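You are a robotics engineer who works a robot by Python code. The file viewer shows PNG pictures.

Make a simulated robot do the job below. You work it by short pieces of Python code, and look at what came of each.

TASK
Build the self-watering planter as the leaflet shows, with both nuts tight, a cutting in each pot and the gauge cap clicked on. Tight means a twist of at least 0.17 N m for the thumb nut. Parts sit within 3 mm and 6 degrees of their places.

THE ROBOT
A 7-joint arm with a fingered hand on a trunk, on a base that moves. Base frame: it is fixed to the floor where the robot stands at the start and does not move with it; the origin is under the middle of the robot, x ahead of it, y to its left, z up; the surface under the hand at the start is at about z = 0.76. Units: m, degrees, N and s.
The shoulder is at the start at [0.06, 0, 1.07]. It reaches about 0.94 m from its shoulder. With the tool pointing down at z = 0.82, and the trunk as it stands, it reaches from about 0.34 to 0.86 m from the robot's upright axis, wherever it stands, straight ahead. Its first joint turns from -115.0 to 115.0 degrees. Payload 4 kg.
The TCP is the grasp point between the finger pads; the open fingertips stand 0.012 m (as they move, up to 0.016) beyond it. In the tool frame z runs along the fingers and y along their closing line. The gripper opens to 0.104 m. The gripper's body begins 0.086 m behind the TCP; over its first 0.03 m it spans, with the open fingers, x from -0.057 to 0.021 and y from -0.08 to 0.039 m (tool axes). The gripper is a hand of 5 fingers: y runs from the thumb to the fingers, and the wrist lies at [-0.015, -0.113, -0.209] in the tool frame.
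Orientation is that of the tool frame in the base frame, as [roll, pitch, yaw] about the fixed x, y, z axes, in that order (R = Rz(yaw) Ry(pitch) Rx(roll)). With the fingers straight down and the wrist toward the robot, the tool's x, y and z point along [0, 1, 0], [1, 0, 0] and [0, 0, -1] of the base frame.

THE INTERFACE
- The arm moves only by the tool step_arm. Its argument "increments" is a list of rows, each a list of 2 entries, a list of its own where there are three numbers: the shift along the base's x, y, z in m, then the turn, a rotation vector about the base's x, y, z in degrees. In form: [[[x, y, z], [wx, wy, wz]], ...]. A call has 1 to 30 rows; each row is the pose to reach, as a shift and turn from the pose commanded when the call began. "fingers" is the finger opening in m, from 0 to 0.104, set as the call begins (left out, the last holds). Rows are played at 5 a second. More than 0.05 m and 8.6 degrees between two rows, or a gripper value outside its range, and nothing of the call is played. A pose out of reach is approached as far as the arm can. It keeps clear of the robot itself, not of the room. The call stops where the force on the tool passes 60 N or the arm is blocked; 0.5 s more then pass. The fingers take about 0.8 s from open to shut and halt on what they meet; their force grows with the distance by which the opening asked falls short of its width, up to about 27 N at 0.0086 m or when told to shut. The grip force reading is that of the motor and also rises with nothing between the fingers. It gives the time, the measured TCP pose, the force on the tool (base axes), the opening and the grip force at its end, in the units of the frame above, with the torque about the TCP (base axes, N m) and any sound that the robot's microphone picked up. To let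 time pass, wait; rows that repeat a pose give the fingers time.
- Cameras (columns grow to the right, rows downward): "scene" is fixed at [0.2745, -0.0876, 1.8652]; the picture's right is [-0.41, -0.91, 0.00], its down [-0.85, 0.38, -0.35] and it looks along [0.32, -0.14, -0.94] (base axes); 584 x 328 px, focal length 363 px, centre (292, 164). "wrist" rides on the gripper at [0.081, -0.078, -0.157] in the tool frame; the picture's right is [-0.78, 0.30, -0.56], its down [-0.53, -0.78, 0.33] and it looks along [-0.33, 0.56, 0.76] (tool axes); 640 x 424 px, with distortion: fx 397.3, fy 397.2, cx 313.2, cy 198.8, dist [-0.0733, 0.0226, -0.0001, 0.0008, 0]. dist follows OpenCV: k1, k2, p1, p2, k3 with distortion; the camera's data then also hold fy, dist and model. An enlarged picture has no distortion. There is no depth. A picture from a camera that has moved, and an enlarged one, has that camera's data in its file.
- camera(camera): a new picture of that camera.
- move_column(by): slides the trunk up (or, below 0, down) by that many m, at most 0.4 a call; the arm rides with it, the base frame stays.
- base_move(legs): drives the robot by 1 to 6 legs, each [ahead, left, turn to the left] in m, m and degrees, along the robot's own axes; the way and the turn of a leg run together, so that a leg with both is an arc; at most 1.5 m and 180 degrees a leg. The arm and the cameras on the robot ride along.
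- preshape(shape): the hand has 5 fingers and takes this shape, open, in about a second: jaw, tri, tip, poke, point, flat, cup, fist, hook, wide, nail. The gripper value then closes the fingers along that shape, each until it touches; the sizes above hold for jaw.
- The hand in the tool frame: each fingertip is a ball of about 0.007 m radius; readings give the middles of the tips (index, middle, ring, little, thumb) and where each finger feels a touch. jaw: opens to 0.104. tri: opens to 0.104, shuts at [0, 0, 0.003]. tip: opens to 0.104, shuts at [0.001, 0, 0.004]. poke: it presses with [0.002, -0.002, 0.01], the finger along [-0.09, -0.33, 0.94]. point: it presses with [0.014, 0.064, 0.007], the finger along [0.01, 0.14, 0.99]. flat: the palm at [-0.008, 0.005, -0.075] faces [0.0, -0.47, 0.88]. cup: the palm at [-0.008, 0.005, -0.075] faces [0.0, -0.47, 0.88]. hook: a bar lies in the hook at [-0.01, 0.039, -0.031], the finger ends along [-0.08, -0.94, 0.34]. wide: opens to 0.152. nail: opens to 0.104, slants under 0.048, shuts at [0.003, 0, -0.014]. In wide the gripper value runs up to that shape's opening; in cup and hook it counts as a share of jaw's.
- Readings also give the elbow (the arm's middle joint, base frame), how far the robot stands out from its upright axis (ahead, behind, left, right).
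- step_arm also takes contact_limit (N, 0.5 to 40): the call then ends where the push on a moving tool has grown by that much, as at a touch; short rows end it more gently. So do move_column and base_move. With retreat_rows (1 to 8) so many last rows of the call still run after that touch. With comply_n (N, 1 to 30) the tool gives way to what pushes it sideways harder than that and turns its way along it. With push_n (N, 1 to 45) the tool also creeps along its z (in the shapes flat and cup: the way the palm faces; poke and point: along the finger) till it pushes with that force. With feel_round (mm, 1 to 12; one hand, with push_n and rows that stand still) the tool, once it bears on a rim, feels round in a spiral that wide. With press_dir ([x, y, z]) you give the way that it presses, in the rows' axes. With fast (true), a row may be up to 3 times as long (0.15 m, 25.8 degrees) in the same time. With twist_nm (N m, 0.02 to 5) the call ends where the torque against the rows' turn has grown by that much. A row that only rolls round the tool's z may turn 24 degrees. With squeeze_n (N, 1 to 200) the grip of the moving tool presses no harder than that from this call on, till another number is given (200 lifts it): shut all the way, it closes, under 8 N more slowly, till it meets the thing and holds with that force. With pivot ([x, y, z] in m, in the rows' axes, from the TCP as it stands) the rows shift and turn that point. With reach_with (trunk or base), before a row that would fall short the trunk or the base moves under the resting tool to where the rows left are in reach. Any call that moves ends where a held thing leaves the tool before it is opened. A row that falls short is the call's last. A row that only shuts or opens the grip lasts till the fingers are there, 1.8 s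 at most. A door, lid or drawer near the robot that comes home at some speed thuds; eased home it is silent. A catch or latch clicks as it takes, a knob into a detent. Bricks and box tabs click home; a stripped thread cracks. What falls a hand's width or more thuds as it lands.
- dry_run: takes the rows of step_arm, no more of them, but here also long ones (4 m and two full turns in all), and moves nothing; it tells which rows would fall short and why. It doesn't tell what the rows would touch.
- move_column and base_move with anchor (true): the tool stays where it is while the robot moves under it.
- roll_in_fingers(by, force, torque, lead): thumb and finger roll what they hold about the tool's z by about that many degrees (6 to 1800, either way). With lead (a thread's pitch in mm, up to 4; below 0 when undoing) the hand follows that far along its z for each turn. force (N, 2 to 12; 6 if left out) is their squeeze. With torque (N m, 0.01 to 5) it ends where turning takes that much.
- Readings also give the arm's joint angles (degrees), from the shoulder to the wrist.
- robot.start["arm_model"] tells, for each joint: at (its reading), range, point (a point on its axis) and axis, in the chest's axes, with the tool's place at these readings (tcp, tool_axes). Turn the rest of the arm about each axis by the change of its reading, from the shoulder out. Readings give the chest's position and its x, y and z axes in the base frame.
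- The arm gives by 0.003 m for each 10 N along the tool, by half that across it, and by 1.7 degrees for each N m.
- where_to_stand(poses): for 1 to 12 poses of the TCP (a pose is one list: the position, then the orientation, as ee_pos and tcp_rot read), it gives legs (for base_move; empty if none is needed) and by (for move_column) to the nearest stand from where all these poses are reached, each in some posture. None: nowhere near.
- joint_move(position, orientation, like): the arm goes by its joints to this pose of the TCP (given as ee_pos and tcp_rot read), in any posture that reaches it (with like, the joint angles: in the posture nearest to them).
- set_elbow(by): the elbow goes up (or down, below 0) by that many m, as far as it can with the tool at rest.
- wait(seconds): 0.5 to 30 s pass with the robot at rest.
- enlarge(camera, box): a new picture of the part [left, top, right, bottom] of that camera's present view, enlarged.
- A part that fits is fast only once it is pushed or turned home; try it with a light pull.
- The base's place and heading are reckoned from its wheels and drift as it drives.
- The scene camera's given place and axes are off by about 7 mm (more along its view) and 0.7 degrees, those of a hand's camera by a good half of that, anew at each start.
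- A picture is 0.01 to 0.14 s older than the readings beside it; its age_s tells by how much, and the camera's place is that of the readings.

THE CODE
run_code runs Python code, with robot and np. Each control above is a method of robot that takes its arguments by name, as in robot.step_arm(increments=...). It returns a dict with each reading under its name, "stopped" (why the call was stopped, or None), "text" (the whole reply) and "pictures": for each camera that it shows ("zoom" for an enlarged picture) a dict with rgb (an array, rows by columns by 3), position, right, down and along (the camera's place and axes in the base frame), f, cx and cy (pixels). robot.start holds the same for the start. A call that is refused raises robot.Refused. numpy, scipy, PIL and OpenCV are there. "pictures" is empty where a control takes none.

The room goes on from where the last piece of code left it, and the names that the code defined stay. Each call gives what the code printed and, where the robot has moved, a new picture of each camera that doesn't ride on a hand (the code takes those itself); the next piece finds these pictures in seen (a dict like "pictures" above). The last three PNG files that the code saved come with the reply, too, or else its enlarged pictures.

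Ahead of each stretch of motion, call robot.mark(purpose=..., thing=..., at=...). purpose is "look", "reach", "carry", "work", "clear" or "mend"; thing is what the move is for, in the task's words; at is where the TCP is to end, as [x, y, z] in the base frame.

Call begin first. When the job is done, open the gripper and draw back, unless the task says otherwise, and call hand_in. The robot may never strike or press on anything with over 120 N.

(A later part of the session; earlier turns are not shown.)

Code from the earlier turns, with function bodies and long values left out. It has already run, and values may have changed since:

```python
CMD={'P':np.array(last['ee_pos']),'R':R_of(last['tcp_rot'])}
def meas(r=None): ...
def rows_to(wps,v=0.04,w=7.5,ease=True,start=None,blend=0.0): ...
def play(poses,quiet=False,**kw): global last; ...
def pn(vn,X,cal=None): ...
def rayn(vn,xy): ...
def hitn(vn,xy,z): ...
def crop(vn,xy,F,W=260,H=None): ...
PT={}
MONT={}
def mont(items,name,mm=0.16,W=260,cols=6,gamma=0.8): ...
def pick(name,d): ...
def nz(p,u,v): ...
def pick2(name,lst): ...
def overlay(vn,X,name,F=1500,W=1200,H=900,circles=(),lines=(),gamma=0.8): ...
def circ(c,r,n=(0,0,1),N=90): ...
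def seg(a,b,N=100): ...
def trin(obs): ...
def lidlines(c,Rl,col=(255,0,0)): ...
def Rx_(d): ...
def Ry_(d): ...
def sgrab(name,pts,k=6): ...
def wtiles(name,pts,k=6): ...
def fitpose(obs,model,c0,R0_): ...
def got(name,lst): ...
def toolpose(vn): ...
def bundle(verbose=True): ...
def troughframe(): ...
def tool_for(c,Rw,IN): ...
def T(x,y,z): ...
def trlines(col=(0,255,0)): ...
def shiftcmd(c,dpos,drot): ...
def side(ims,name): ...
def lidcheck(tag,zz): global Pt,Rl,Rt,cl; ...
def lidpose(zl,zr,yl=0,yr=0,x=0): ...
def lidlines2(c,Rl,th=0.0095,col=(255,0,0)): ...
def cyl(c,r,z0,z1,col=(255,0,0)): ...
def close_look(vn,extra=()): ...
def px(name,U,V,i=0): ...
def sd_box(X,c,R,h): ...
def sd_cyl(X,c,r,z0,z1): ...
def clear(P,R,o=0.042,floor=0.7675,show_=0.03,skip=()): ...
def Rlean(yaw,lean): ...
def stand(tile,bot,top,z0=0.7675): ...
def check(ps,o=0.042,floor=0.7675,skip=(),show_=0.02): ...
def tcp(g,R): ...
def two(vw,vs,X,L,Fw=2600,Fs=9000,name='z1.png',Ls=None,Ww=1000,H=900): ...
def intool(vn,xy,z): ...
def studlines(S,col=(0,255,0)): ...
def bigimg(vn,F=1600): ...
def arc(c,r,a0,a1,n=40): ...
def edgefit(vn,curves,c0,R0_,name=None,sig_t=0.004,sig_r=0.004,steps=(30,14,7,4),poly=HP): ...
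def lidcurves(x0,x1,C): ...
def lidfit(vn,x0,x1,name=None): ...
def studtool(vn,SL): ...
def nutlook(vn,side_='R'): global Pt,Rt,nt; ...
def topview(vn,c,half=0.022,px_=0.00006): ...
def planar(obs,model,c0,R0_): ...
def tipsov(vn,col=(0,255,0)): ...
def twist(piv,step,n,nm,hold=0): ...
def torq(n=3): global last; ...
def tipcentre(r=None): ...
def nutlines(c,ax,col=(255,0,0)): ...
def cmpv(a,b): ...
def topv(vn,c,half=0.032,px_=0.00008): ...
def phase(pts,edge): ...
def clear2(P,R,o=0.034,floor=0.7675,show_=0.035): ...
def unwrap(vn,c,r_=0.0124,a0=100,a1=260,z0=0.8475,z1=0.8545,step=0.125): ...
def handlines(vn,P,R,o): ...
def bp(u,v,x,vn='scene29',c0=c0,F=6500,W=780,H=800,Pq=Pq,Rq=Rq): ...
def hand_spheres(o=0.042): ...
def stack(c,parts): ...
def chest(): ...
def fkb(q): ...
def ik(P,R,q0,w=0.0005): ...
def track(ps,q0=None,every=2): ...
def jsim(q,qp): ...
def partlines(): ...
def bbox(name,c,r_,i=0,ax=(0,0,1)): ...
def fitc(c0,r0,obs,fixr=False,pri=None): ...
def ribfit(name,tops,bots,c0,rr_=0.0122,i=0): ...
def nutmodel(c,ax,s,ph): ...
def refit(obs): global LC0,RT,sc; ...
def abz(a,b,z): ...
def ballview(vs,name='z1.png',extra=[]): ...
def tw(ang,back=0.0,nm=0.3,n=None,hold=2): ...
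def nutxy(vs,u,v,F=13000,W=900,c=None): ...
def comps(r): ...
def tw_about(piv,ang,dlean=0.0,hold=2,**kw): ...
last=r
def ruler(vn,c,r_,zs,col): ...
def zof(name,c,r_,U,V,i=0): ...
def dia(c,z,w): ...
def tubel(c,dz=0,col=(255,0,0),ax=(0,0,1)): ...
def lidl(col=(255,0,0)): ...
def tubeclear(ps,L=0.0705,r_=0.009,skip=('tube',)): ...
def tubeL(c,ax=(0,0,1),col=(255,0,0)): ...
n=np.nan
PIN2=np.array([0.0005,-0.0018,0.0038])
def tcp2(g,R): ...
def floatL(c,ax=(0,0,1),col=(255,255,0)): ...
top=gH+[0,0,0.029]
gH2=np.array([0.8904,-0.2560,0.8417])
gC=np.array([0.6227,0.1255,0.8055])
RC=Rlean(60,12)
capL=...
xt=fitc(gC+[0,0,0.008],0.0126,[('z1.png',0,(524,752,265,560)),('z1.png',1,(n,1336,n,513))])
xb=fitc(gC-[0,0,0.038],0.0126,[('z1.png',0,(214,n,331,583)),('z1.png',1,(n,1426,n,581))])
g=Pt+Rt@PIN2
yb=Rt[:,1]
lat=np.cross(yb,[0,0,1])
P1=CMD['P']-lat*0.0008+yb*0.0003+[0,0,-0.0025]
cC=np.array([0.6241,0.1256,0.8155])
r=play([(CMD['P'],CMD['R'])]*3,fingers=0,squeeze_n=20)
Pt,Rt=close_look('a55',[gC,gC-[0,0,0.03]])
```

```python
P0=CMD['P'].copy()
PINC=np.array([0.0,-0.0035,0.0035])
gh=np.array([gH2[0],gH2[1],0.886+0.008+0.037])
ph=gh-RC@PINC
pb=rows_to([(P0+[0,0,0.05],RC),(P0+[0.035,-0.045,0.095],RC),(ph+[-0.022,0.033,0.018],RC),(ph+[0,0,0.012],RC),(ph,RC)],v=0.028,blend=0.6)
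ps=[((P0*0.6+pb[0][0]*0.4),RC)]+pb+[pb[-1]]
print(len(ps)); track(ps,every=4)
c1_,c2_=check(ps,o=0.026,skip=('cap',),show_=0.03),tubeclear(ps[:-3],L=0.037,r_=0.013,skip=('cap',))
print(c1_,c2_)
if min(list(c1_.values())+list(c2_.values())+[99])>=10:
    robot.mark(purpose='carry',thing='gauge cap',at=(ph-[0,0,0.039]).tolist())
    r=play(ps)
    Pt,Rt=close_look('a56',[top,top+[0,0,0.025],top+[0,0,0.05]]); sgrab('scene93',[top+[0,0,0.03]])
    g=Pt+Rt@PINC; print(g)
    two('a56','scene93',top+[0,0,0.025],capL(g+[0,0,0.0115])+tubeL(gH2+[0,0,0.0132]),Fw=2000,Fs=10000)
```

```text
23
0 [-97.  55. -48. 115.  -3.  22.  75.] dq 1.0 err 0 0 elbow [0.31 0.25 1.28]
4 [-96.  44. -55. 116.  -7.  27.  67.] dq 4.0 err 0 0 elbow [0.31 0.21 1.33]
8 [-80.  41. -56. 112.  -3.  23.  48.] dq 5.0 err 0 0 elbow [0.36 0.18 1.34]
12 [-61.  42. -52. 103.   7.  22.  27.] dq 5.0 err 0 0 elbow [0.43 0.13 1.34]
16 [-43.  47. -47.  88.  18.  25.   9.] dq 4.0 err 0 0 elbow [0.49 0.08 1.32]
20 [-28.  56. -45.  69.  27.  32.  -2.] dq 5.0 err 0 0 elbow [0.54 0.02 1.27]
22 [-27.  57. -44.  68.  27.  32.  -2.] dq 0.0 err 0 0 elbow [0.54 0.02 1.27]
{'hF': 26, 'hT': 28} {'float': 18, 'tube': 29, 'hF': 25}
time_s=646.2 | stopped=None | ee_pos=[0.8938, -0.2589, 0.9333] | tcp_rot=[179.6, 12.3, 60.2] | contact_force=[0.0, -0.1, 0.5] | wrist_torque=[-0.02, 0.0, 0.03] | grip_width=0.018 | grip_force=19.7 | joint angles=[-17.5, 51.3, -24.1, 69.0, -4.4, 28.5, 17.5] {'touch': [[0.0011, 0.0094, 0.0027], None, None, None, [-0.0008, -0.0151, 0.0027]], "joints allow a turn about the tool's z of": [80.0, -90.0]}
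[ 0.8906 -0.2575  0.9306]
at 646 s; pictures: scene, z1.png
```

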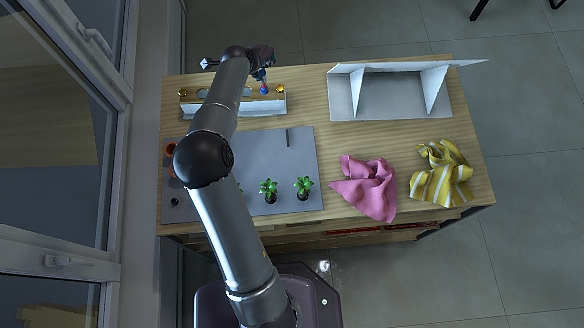

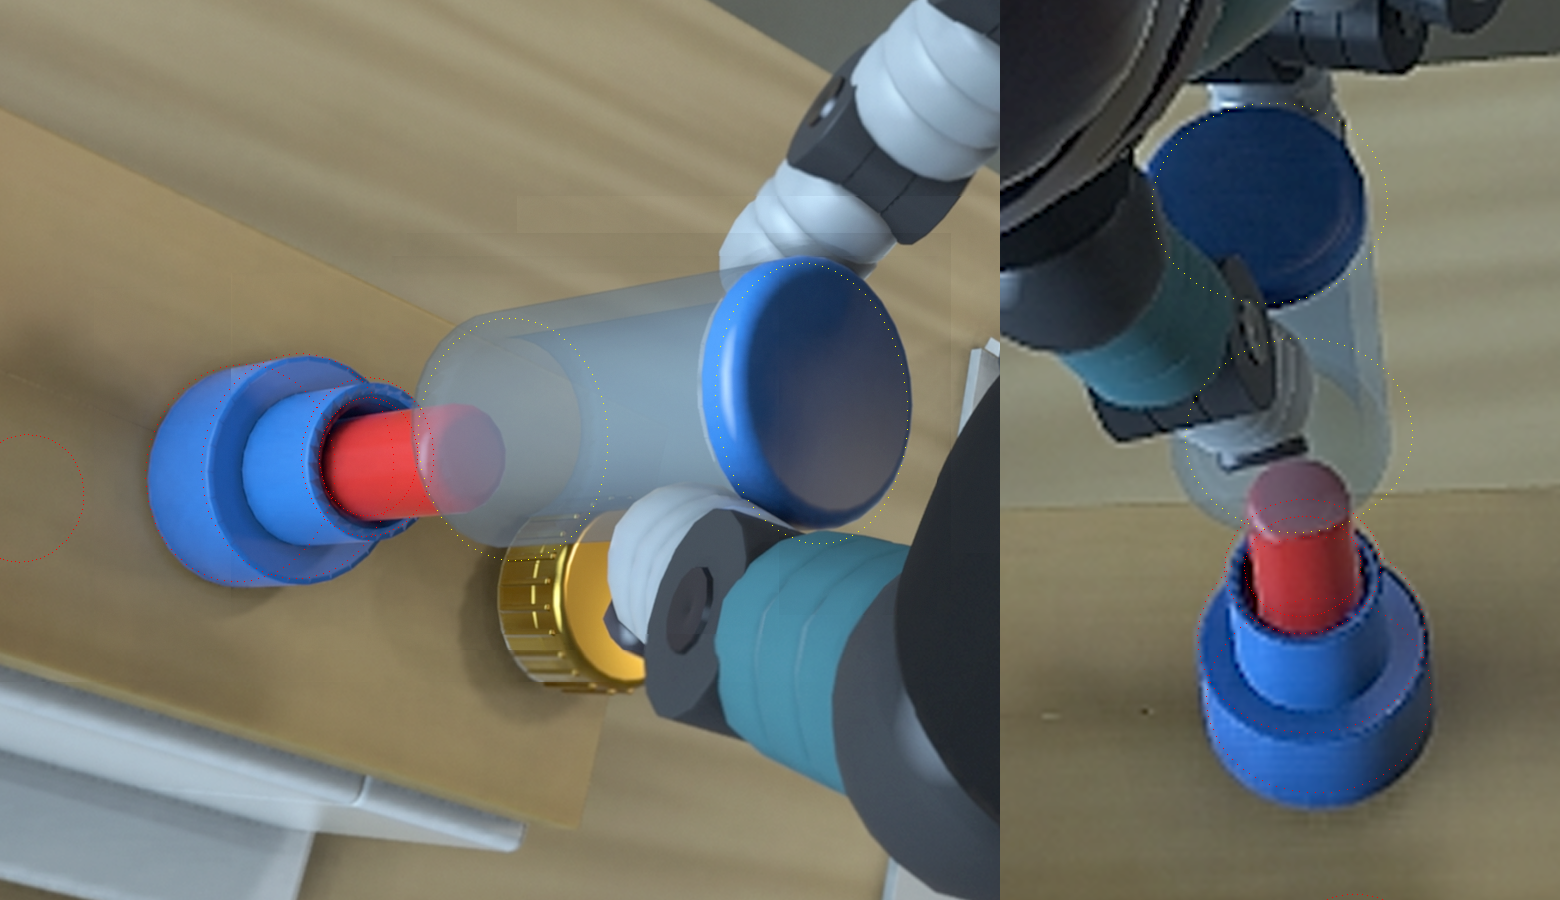

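```python
xt=fitc(g+[0,0,0.009],0.0126,[('z1.png',0,(702,912,256,528)),('z1.png',1,(1143,1366,106,305))])
xb=fitc(g-[0,0,0.036],0.0126,[('z1.png',0,(413,n,312,546)),('z1.png',1,(1172,1391,n,533))])
xc=fitc(gH2+[0,0,0.0135],0.0132,[('z1.png',0,(208,n,355,584)),('z1.png',1,(1198,1428,n,757))])
xm=fitc(top,0.0088,[('z1.png',0,(311,n,382,542)),('z1.png',1,(1229,1381,n,644))])
ax=(xt-xb)[:3]; print('len',np.linalg.norm(ax),'tilt',np.degrees(ax[:2]/ax[2]),'mouth - spigot',(xb-xm)[:3]*1000,(xb-xc)[:3]*1000)
```

```text
[ 0.8913 -0.2561  0.9405  0.0126] res mm [ 0.5 -1.3  0.2  0.6 -0.4  0.5 -0.3 -0.6 -0. ]
[ 0.8916 -0.2559  0.8951  0.0124] res mm [-0.5  0.   0.1  0.2  0.1  0.1  0.  -0.6 -0. ]
[ 0.8897 -0.2562  0.8539  0.0135] res mm [-1.3  0.   0.5  0.4  0.3  0.5  0.  -1.6  0. ]
[ 0.8896 -0.2561  0.8697  0.0089] res mm [-0.7  0.   0.4  0.1  0.   0.4  0.  -0.8  0. ]
len 0.04535148699104327 tilt [-0.3445 -0.2079] mouth - spigot [ 1.9643  0.2338 25.3893] [ 1.8858  0.3255 41.196 ]
at 646 s; pictures: none, as the robot has not moved
```

```python
P1,R1=shiftcmd(xb[:3],np.array([-0.0019,-0.0003,-0.004]),[-0.2,0.3,0])
r=play([(P1,R1)]+[(P1-[0,0,d],R1) for d in (0.005,0.010,0.015,0.018,0.018)],contact_limit=2)
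Pt,Rt=close_look('a57',[top,top+[0,0,0.025],top+[0,0,0.05]]); sgrab('scene94',[top+[0,0,0.02]])
g=Pt+Rt@PINC; print(g)
two('a57','scene94',top+[0,0,0.012],[],Fw=2600,Fs=12000)
```

```text
time_s=647.8 | stopped=None | ee_pos=[0.8922, -0.2584, 0.9122] | tcp_rot=[179.6, 12.3, 60.2] | contact_force=[-0.4, 0.7, 0.0] | wrist_torque=[-0.03, -0.02, 0.0] | grip_width=0.018 | grip_force=20.1 | joint angles=[-17.7, 53.0, -24.4, 70.0, -4.4, 26.0, 18.4] {'touch': [[0.0012, 0.0104, 0.0031], None, None, None, [-0.0015, -0.0147, 0.0019]], "joints allow a turn about the tool's z of": [80.0, -90.0]}
[ 0.8891 -0.2579  0.91  ]
at 648 s; pictures: scene, z1.png
```

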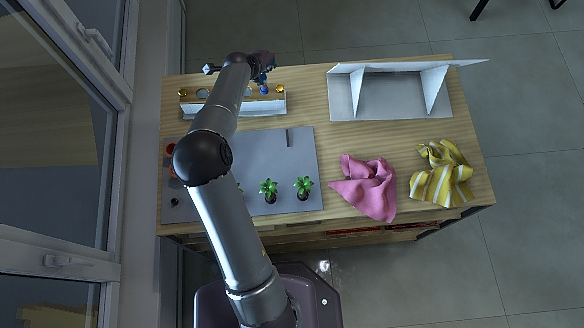

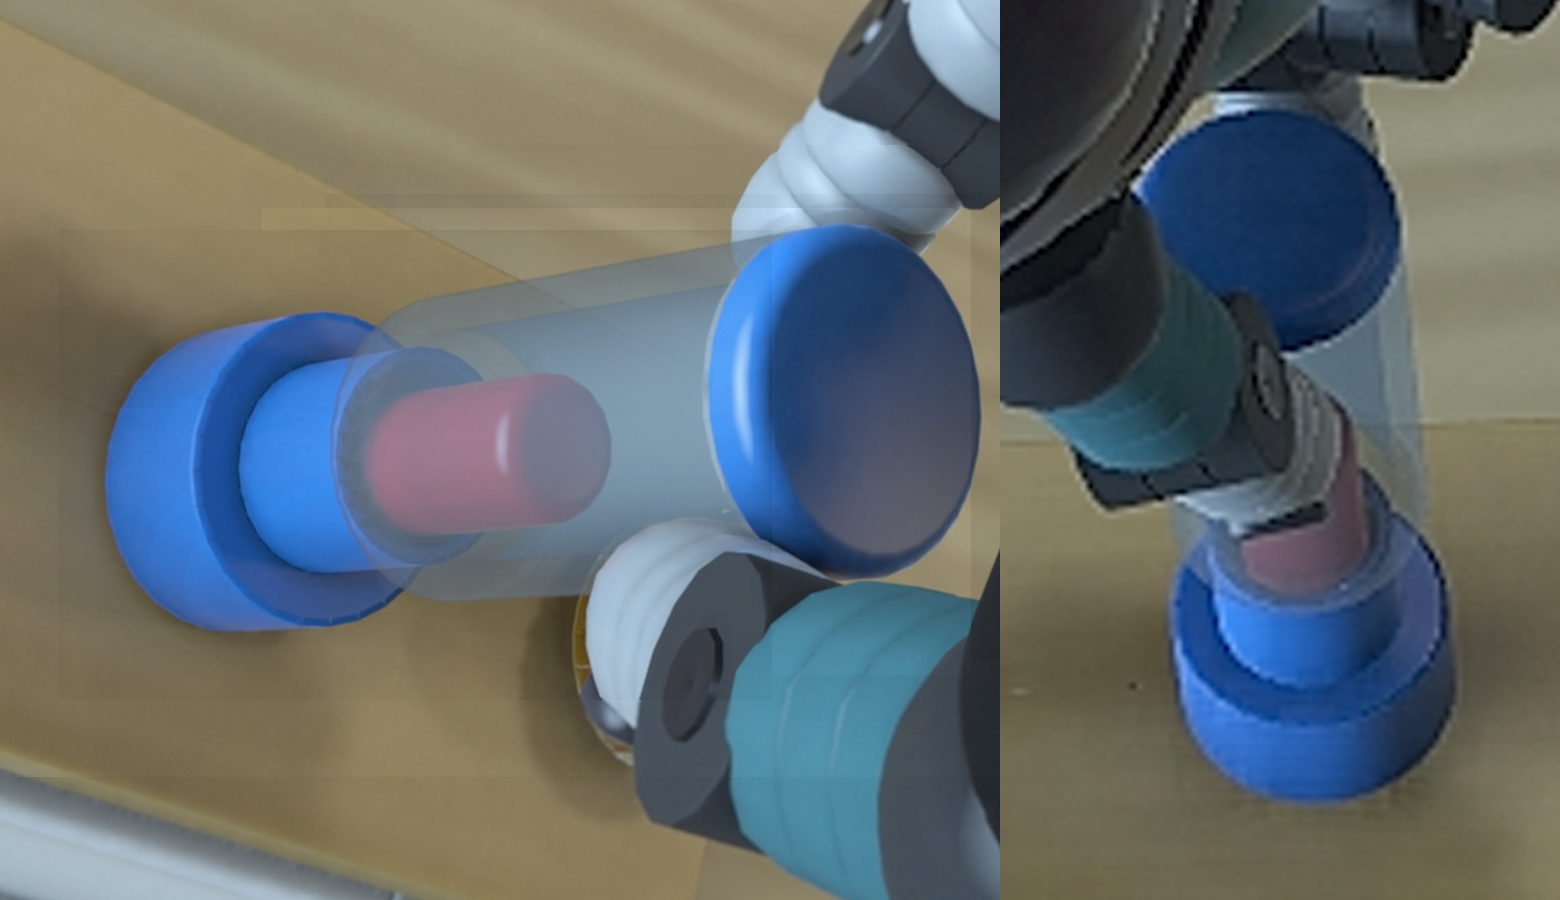

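```python
xt=fitc(g+[0,0,0.009],0.0126,[('z1.png',0,(707,981,224,578)),('z1.png',1,(1133,1400,111,350))])
xb=fitc(g-[0,0,0.036],0.0126,[('z1.png',0,(332,n,298,601)),('z1.png',1,(1168,1428,n,614))])
xc=fitc(gH2+[0,0,0.0135],0.0132,[('z1.png',0,(193,n,312,626)),('z1.png',1,(1171,1448,n,729))])
xm=fitc(gH2+[0,0,0.0135],0.0088,[('z1.png',0,(239,n,361,573)),('z1.png',1,(1218,1401,n,687))])
ax=(xt-xb)[:3]; print('len',np.linalg.norm(ax),'tilt',np.degrees(ax[:2]/ax[2]),'mouth - spigot root',(xb-xm)[:3]*1000,(xb-xc)[:3]*1000)
```

```text
[ 0.8896 -0.2564  0.9194  0.0127] res mm [ 0.3 -1.5  0.3  1.  -0.3  0.5 -0.6 -1.   0. ]
[ 0.8899 -0.2563  0.8738  0.0124] res mm [-0.8  0.   0.2  0.5  0.2  0.2  0.  -1.  -0. ]
[ 0.8896 -0.2561  0.8555  0.0135] res mm [-0.9  0.   0.3  0.4  0.2  0.3  0.  -1.1  0. ]
[ 0.8897 -0.2561  0.8557  0.009 ] res mm [-0.8  0.   0.4  0.3  0.1  0.3  0.  -1.   0. ]
len 0.045580648701188095 tilt [-0.3793 -0.0959] mouth - spigot root [ 0.2187 -0.2387 18.0736] [ 0.2758 -0.2345 18.2299]
at 648 s; pictures: none, as the robot has not moved
```

```python
P0=CMD['P']+[-0.0002,0.0002,0]; R1=CMD['R'].copy(); zc0=meas()[0][2]
robot.mark(purpose='work',thing='gauge cap',at=(P0-[0,0,0.0185]).tolist())
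r=play([(P0-[0,0,d],R1) for d in (0.002,0.004,0.006,0.008,0.010,0.012,0.014,0.016,0.0175,0.019,0.02,0.02)],contact_limit=5)
print('went',zc0-meas()[0][2]); print(r['text'])
Pt,Rt=close_look('a58',[top,top+[0,0,0.025]]); sgrab('scene95',[top+[0,0,0.02]])
two('a58','scene95',top+[0,0,0.002],[],Fw=2600,Fs=12000)
```

```text
time_s=650.6 | stopped=stopped in row 12: the force on the tool changed by as much as was asked; the commanded pose now lies on the row's line, as far along as the tool got | ee_pos=[0.8922, -0.2592, 0.8959] | tcp_rot=[179.6, 12.3, 60.2] | contact_force=[0.7, -0.2, 2.5] | wrist_torque=[0.01, -0.02, -0.01] | grip_width=0.0181 | grip_force=20.0 | joint angles=[-17.8, 54.6, -24.5, 70.1, -4.2, 24.4, 19.0] {'touch': [[0.0008, 0.0101, 0.0037], None, None, None, [-0.0015, -0.0146, 0.0028]], "joints allow a turn about the tool's z of": [80.0, -90.0], 'stopped in row 12': "the force on the tool changed by as much as was asked; the commanded pose now lies on the row's line, as far along as the tool got"}
went 0.01629999999999998
time_s: 650.6
ee_pos: [0.8922, -0.2592, 0.8959]
tcp_rot: [179.6, 12.3, 60.2]
contact_force: [0.7, -0.2, 2.5]
wrist_torque: [0.01, -0.02, -0.01]
grip_width: 0.0181
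grip_force: 20.0
shape: tip
fingertips: [[0.0008, 0.0137, 0.0042], [-0.0082, -0.003, -0.0593], [-0.0255, -0.0033, -0.065], [-0.0373, -0.0061, -0.0708], [0.0001, -0.0181, 0.0018]]
touch: [[0.0008, 0.0101, 0.0037], -, -, -, [-0.0015, -0.0146, 0.0028]]
joint angles: [-17.8, 54.6, -24.5, 70.1, -4.2, 24.4, 19.0]
elbow: [0.5366, -0.0328, 1.2773]
joints allow a turn about the tool's z of: [80.0, -90.0]
trunk travel left (down, up): [-0.657, 0.333]
robot x, y, heading: [0.1945, -0.0074, -19.3]
stands out: [0.786, 0.276, 0.276, 0.276]
chest position: [0.1978, -0.0093, 1.0773]
chest axes: [[0.9457, -0.3252, -0.002], [0.3252, 0.9457, -0.001], [0.0022, 0.0003, 1.0]]
stopped in row 12: the force on the tool changed by as much as was asked; the commanded pose now lies on the row's line, as far along as the tool got
at 651 s; pictures: scene, z1.png
```

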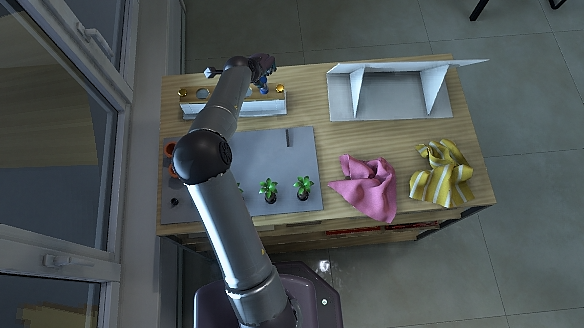

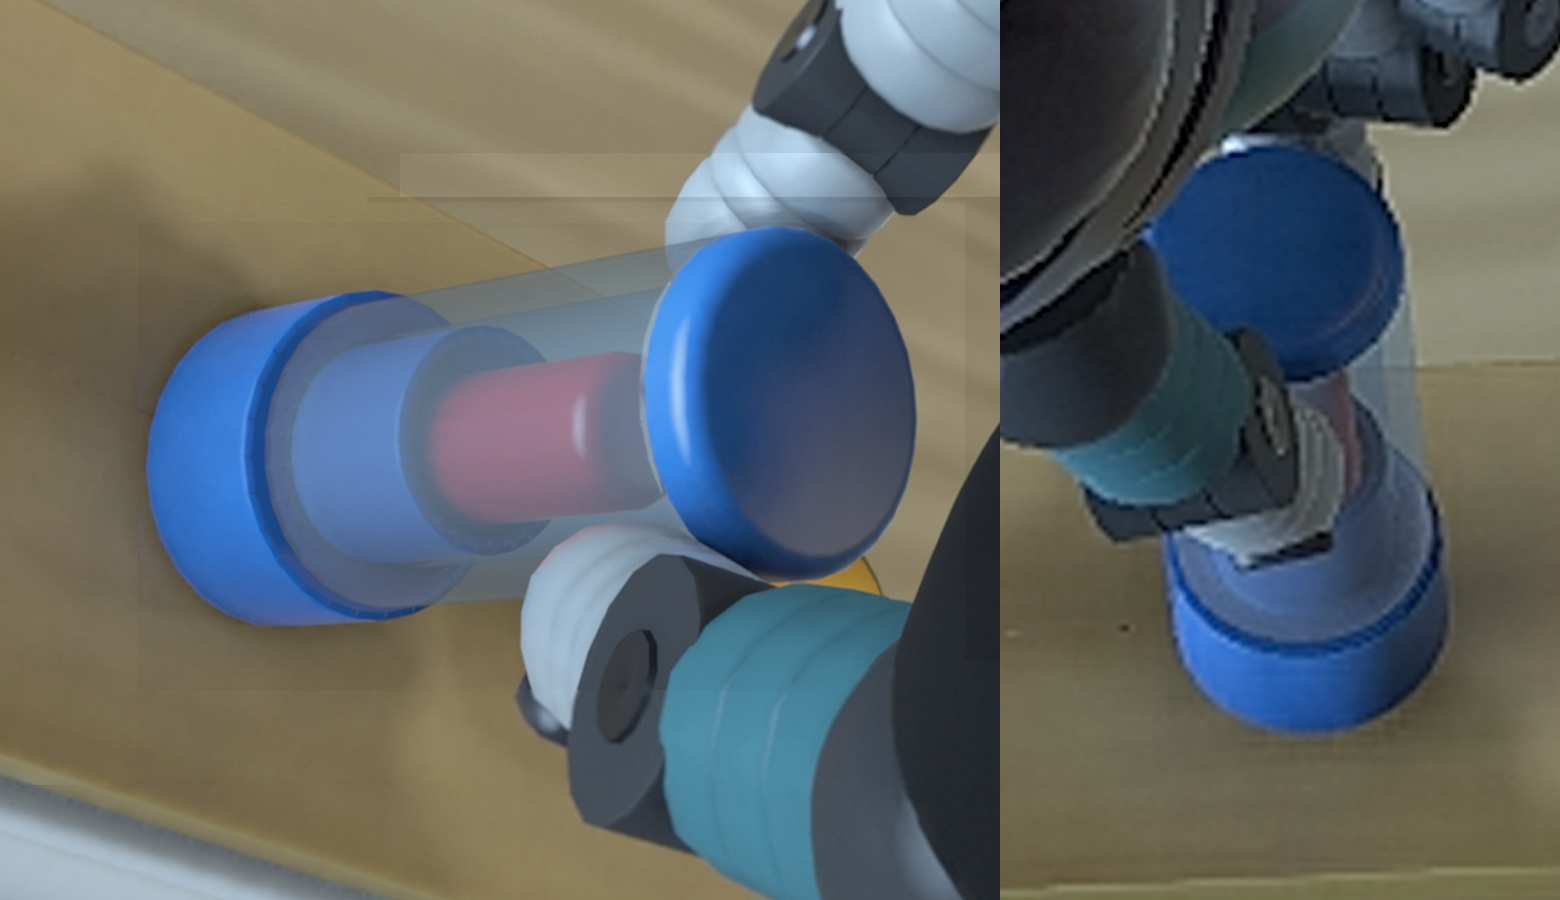

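```python
P0=CMD['P'].copy(); R1=CMD['R'].copy()
r=play([(P0-[0,0,d],R1) for d in (0.0012,0.0024,0.0036,0.0046,0.0056,0.0056,0.0056)],contact_limit=13)
print('went',zc0-meas()[0][2]); print(r['text'])
Pt,Rt=close_look('a59',[top,top+[0,0,0.025]]); sgrab('scene96',[top+[0,0,0.02]])
two('a59','scene96',top+[0,0,0.002],[],Fw=2600,Fs=12000)
```

```text
time_s=652.2 | stopped=None | ee_pos=[0.8948, -0.2596, 0.8952] | tcp_rot=[179.4, 12.3, 60.2] | contact_force=[-0.2, 0.1, 9.2] | wrist_torque=[0.04, 0.05, -0.01] | grip_width=0.0181 | grip_force=19.7 | joint angles=[-17.7, 55.1, -24.5, 69.8, -4.2, 24.3, 19.1] {'mean force': [-0.73, 0.44, 9.04], 'touch': [[0.001, 0.0098, 0.003], None, None, None, [-0.0018, -0.0143, 0.0034]], "joints allow a turn about the tool's z of": [80.0, -90.0]}
went 0.017000000000000015
time_s: 652.2
ee_pos: [0.8948, -0.2596, 0.8952]
tcp_rot: [179.4, 12.3, 60.2]
contact_force: [-0.2, 0.1, 9.2]
mean force: [-0.73, 0.44, 9.04]
wrist_torque: [0.04, 0.05, -0.01]
grip_width: 0.0181
grip_force: 19.7
shape: tip
fingertips: [[0.0008, 0.0137, 0.0042], [-0.0082, -0.003, -0.0593], [-0.0255, -0.0033, -0.065], [-0.0373, -0.0061, -0.0708], [-0.0005, -0.0188, 0.0024]]
touch: [[0.001, 0.0098, 0.003], -, -, -, [-0.0018, -0.0143, 0.0034]]
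joint angles: [-17.7, 55.1, -24.5, 69.8, -4.2, 24.3, 19.1]
elbow: [0.5386, -0.034, 1.2779]
joints allow a turn about the tool's z of: [80.0, -90.0]
trunk travel left (down, up): [-0.657, 0.333]
robot x, y, heading: [0.1945, -0.0074, -19.3]
stands out: [0.786, 0.276, 0.276, 0.276]
chest position: [0.1977, -0.0077, 1.0773]
chest axes: [[0.9456, -0.3252, -0.0012], [0.3252, 0.9456, -0.001], [0.0014, 0.0005, 1.0]]
at 652 s; pictures: scene, z1.png
```

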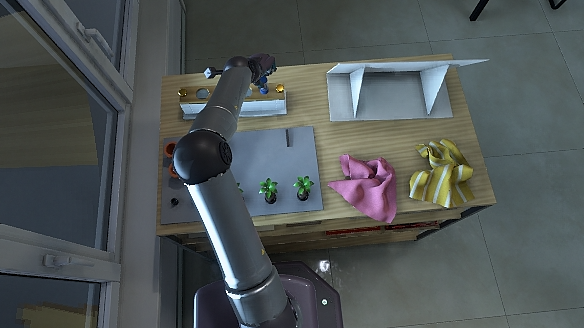

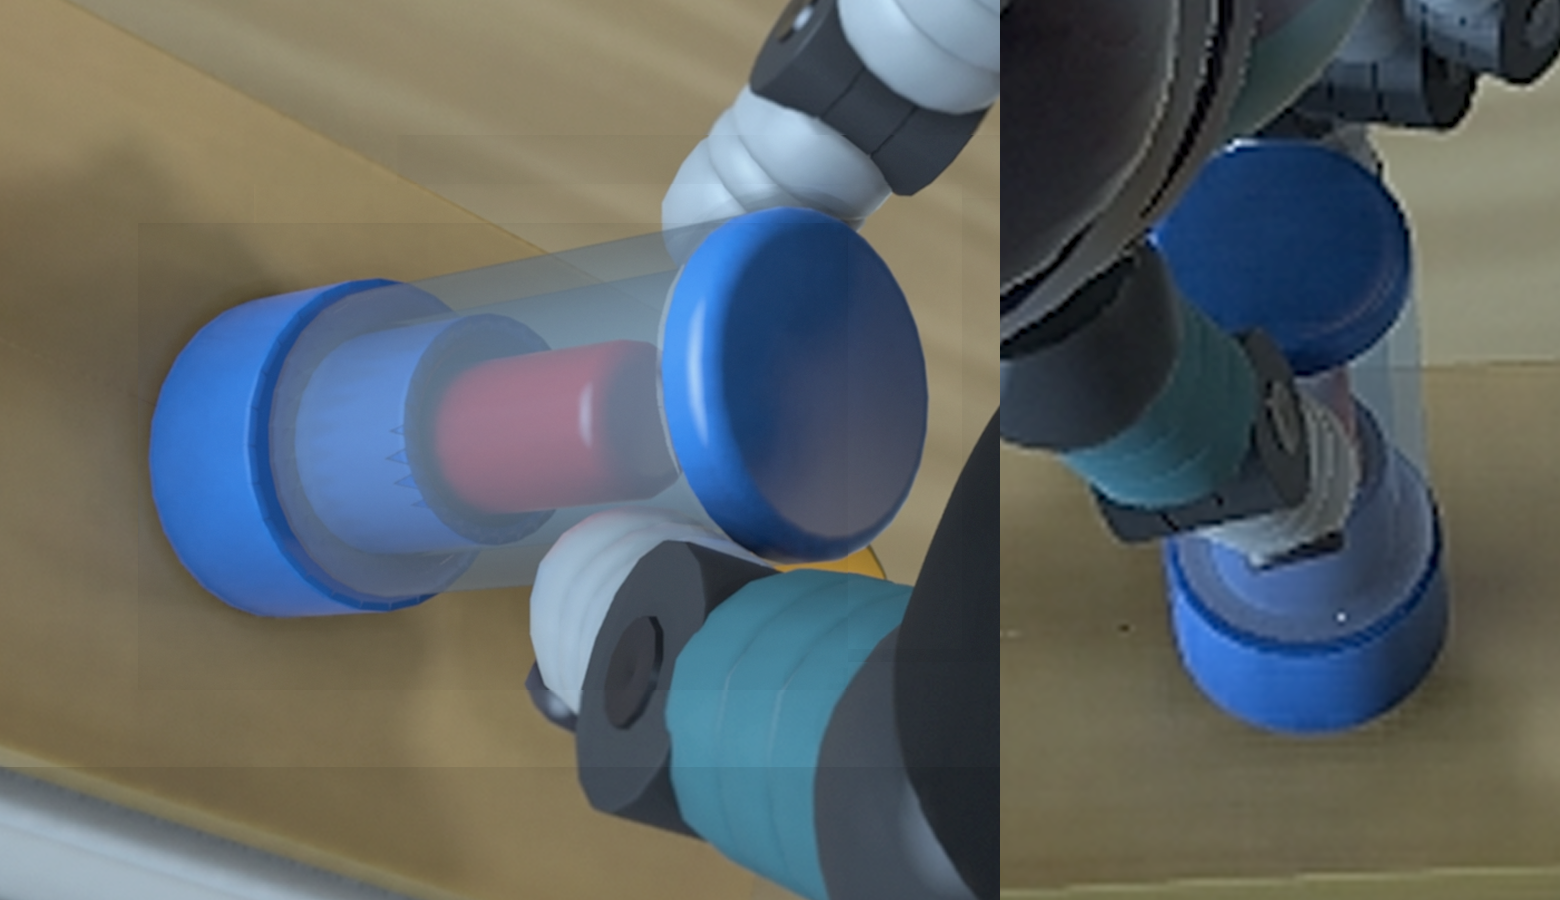

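```python
P0=CMD['P'].copy()
dd=np.array([-0.35,0.1,-1.0])
r=play([(P0+dd*d,R1) for d in (0.0012,0.0024,0.0036,0.0046,0.0046,0.0046)],contact_limit=10,squeeze_n=25,fingers=0)
print('went',zc0-meas()[0][2]); print(r['text'])
Pt,Rt=close_look('a60',[top,top+[0,0,0.025]]); sgrab('scene97',[top+[0,0,0.02]])
two('a60','scene97',top+[0,0,0.002],[],Fw=2600,Fs=12000)
```

```text
time_s=653.6 | stopped=None | ee_pos=[0.8933, -0.2594, 0.8935] | tcp_rot=[179.1, 12.5, 60.2] | contact_force=[-1.6, 0.3, 14.7] | wrist_torque=[0.0, 0.02, -0.02] | grip_width=0.0174 | grip_force=25.2 | joint angles=[-17.8, 55.1, -24.6, 70.2, -4.2, 23.6, 19.3] {'mean force': [-0.23, 1.32, 13.43], 'touch': [[0.0009, 0.0103, 0.0043], None, None, None, [-0.0002, -0.0139, 0.0012]], "joints allow a turn about the tool's z of": [80.0, -90.0], 'heard': 'snap'}
went 0.01870000000000005
time_s: 653.6
ee_pos: [0.8933, -0.2594, 0.8935]
tcp_rot: [179.1, 12.5, 60.2]
contact_force: [-1.6, 0.3, 14.7]
mean force: [-0.23, 1.32, 13.43]
wrist_torque: [0.0, 0.02, -0.02]
grip_width: 0.0174
grip_force: 25.2
shape: tip
fingertips: [[0.0014, 0.0134, 0.0037], [-0.0082, -0.003, -0.0593], [-0.0255, -0.0033, -0.065], [-0.0373, -0.0061, -0.0708], [-0.0003, -0.018, 0.0018]]
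touch: [[0.0009, 0.0103, 0.0043], -, -, -, [-0.0002, -0.0139, 0.0012]]
joint angles: [-17.8, 55.1, -24.6, 70.2, -4.2, 23.6, 19.3]
elbow: [0.5393, -0.0309, 1.2793]
joints allow a turn about the tool's z of: [80.0, -90.0]
trunk travel left (down, up): [-0.657, 0.333]
robot x, y, heading: [0.1945, -0.0074, -19.3]
stands out: [0.785, 0.276, 0.276, 0.276]
chest position: [0.1966, -0.0075, 1.0759]
chest axes: [[0.9457, -0.3251, -0.0006], [0.3251, 0.9457, -0.001], [0.0009, 0.0008, 1.0]]
heard: snap
at 654 s; pictures: scene, z1.png
```

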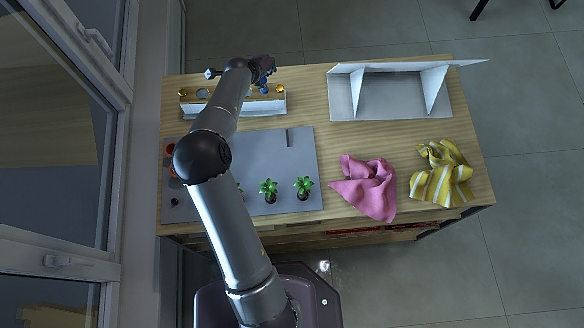

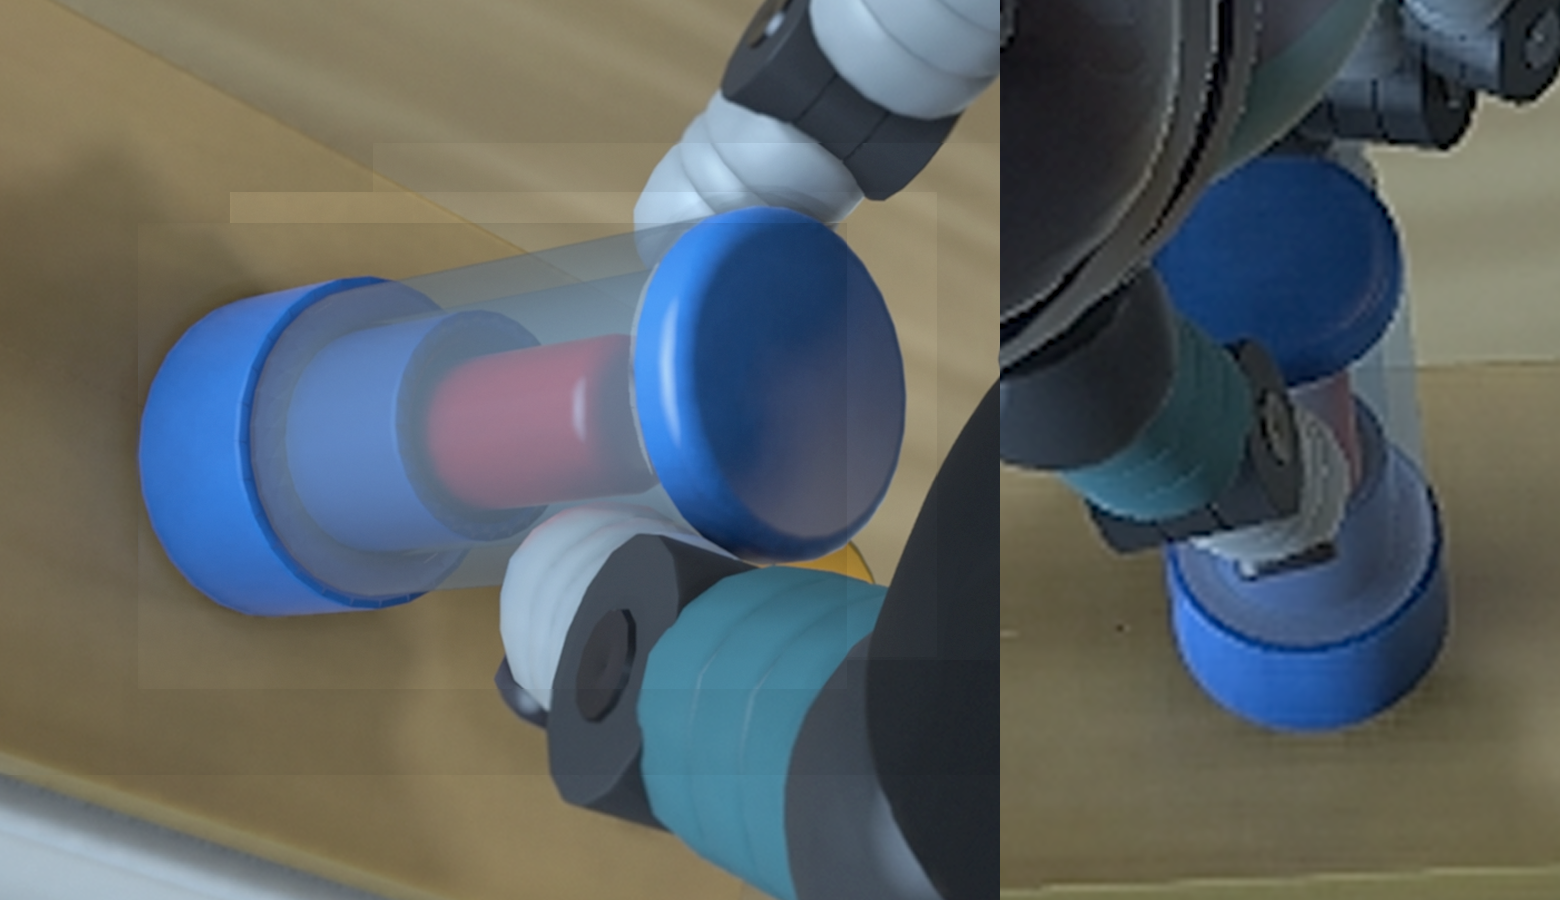

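```python
P0=CMD['P'].copy(); Pu=np.array([0.8920,-0.2588,0.8945]); print(P0)
r=play([(P0*0.6+Pu*0.4,R1),(P0*0.2+Pu*0.8,R1),(Pu+[0,0,0.001],R1),(Pu+[0,0,0.0035],R1),(Pu+[0,0,0.0035],R1),(Pu+[0,0,0.0035],R1)])
print(r['text'])
Pt,Rt=close_look('a61',[top,top+[0,0,0.025]]); sgrab('scene98',[top+[0,0,0.02]])
two('a61','scene98',top+[0,0,0.002],[(circ(gH2,0.0135),(255,0,0))],Fw=2600,Fs=12000)
```

```text
[ 0.8906 -0.2587  0.8857]
time_s=655.0 | stopped=None | ee_pos=[0.8933, -0.2585, 0.8977] | tcp_rot=[179.6, 12.4, 60.2] | contact_force=[0.0, -1.0, 0.1] | wrist_torque=[-0.01, -0.03, 0.03] | grip_width=0.0173 | grip_force=25.3 | joint angles=[-17.9, 54.6, -24.5, 70.0, -4.3, 24.6, 19.1] {'mean force': [0.02, -0.11, -0.04], 'touch': [[0.0006, 0.0101, 0.0041], None, None, None, [-0.0003, -0.0148, 0.0027]], "joints allow a turn about the tool's z of": [80.0, -90.0]}
time_s: 655.0
ee_pos: [0.8933, -0.2585, 0.8977]
tcp_rot: [179.6, 12.4, 60.2]
contact_force: [0.0, -1.0, 0.1]
mean force: [0.02, -0.11, -0.04]
wrist_torque: [-0.01, -0.03, 0.03]
grip_width: 0.0173
grip_force: 25.3
shape: tip
fingertips: [[0.0014, 0.0134, 0.0037], [-0.0082, -0.003, -0.0593], [-0.0255, -0.0033, -0.065], [-0.0373, -0.0061, -0.0708], [0.0012, -0.0184, 0.0023]]
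touch: [[0.0006, 0.0101, 0.0041], -, -, -, [-0.0003, -0.0148, 0.0027]]
joint angles: [-17.9, 54.6, -24.5, 70.0, -4.3, 24.6, 19.1]
elbow: [0.5374, -0.0321, 1.2804]
joints allow a turn about the tool's z of: [80.0, -90.0]
trunk travel left (down, up): [-0.657, 0.333]
robot x, y, heading: [0.1945, -0.0074, -19.3]
stands out: [0.786, 0.276, 0.276, 0.276]
chest position: [0.1976, -0.0081, 1.0765]
chest axes: [[0.9456, -0.3252, -0.0021], [0.3252, 0.9456, -0.0009], [0.0023, 0.0002, 1.0]]
at 655 s; pictures: scene, z1.png
```

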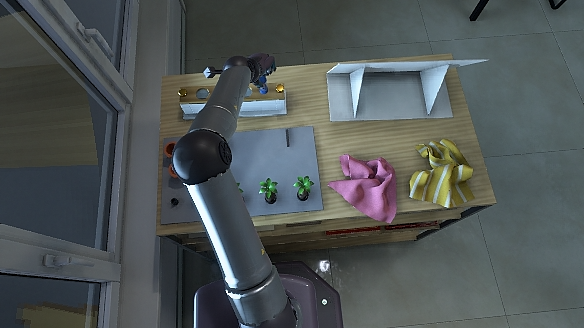

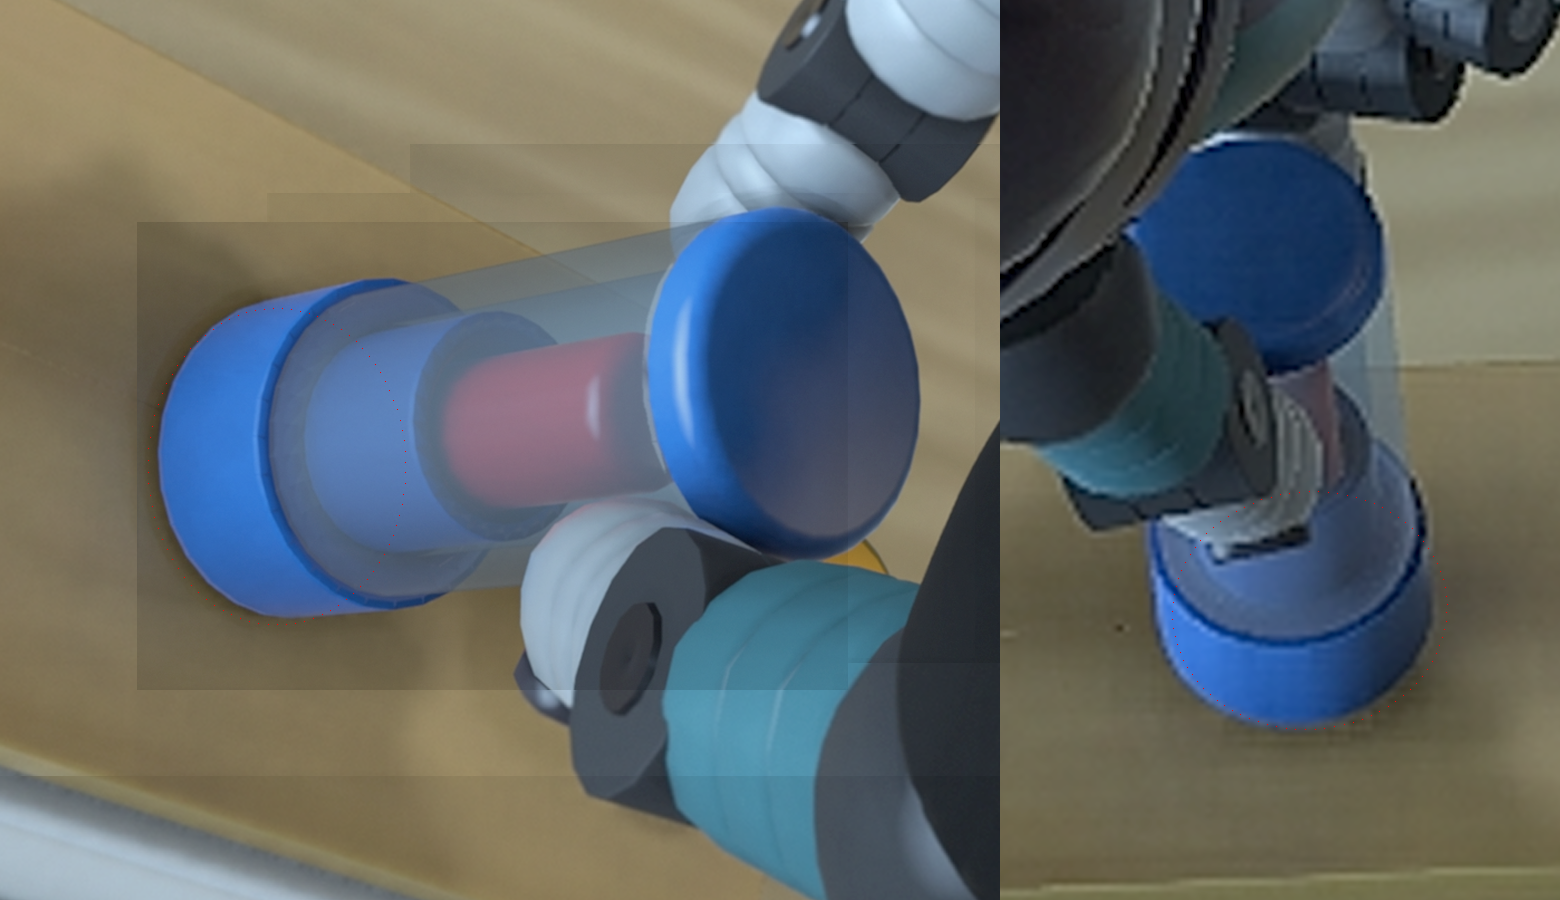

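```python
P0=CMD['P'].copy()
r=play([(P0+[0.0001,-0.0003,-d],R1) for d in (0.0015,0.003,0.0042,0.0042)],contact_limit=3)
sgrab('scene99',[top+[0,0,0.02],PT['pot1'],PT['pot2'],PT['pot3']])
def potL(c,col=(255,255,0),ax=(0,0,1)):
    ax=np.array(ax,float); c=np.array(c,float)
    return [(circ(c-ax*dz,r_,ax),col) for r_,dz in ((0.026,0),(0.026,0.011),(0.018,0.051))]
a=overlay('a49',PT['pot2']-[0,0,0.02],None,F=2000,W=780,H=620,lines=potL(PT['pot2']))
b=overlay('a42',PT['pot3']-[0,0,0.02],None,F=2400,W=780,H=620,lines=potL(PT['pot3']))
side([a,b],'z1.png'); MONT['z1.png']=[('a49',None,pn('a49',PT['pot2']-[0,0,0.02]),2000,390,310),('a42',None,pn('a42',PT['pot3']-[0,0,0.02]),2400,780+390,310)]
overlay('scene90',(PT['pot1']+PT['pot3'])/2,'z2.png',F=5000,W=1100,H=1100,lines=potL(PT['pot1'])+potL(PT['pot2'])+potL(PT['pot3']))
overlay('scene99',top+[0,0,0.002],'z3.png',F=12000,W=560,H=900,lines=[(circ(gH2,0.0135),(255,0,0))])
```

```text
time_s=655.9 | stopped=None | ee_pos=[0.8942, -0.2581, 0.8952] | tcp_rot=[179.5, 12.4, 60.2] | contact_force=[-0.3, 0.0, 2.1] | wrist_torque=[0.02, 0.02, 0.02] | grip_width=0.0174 | grip_force=25.0 | joint angles=[-17.8, 54.8, -24.5, 70.1, -4.2, 24.2, 19.1] {'touch': [[0.0012, 0.0101, 0.004], None, None, None, [0.0013, -0.0145, 0.0028]], "joints allow a turn about the tool's z of": [80.0, -90.0]}
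at 656 s; pictures: scene, z1.png, z2.png, z3.png
```

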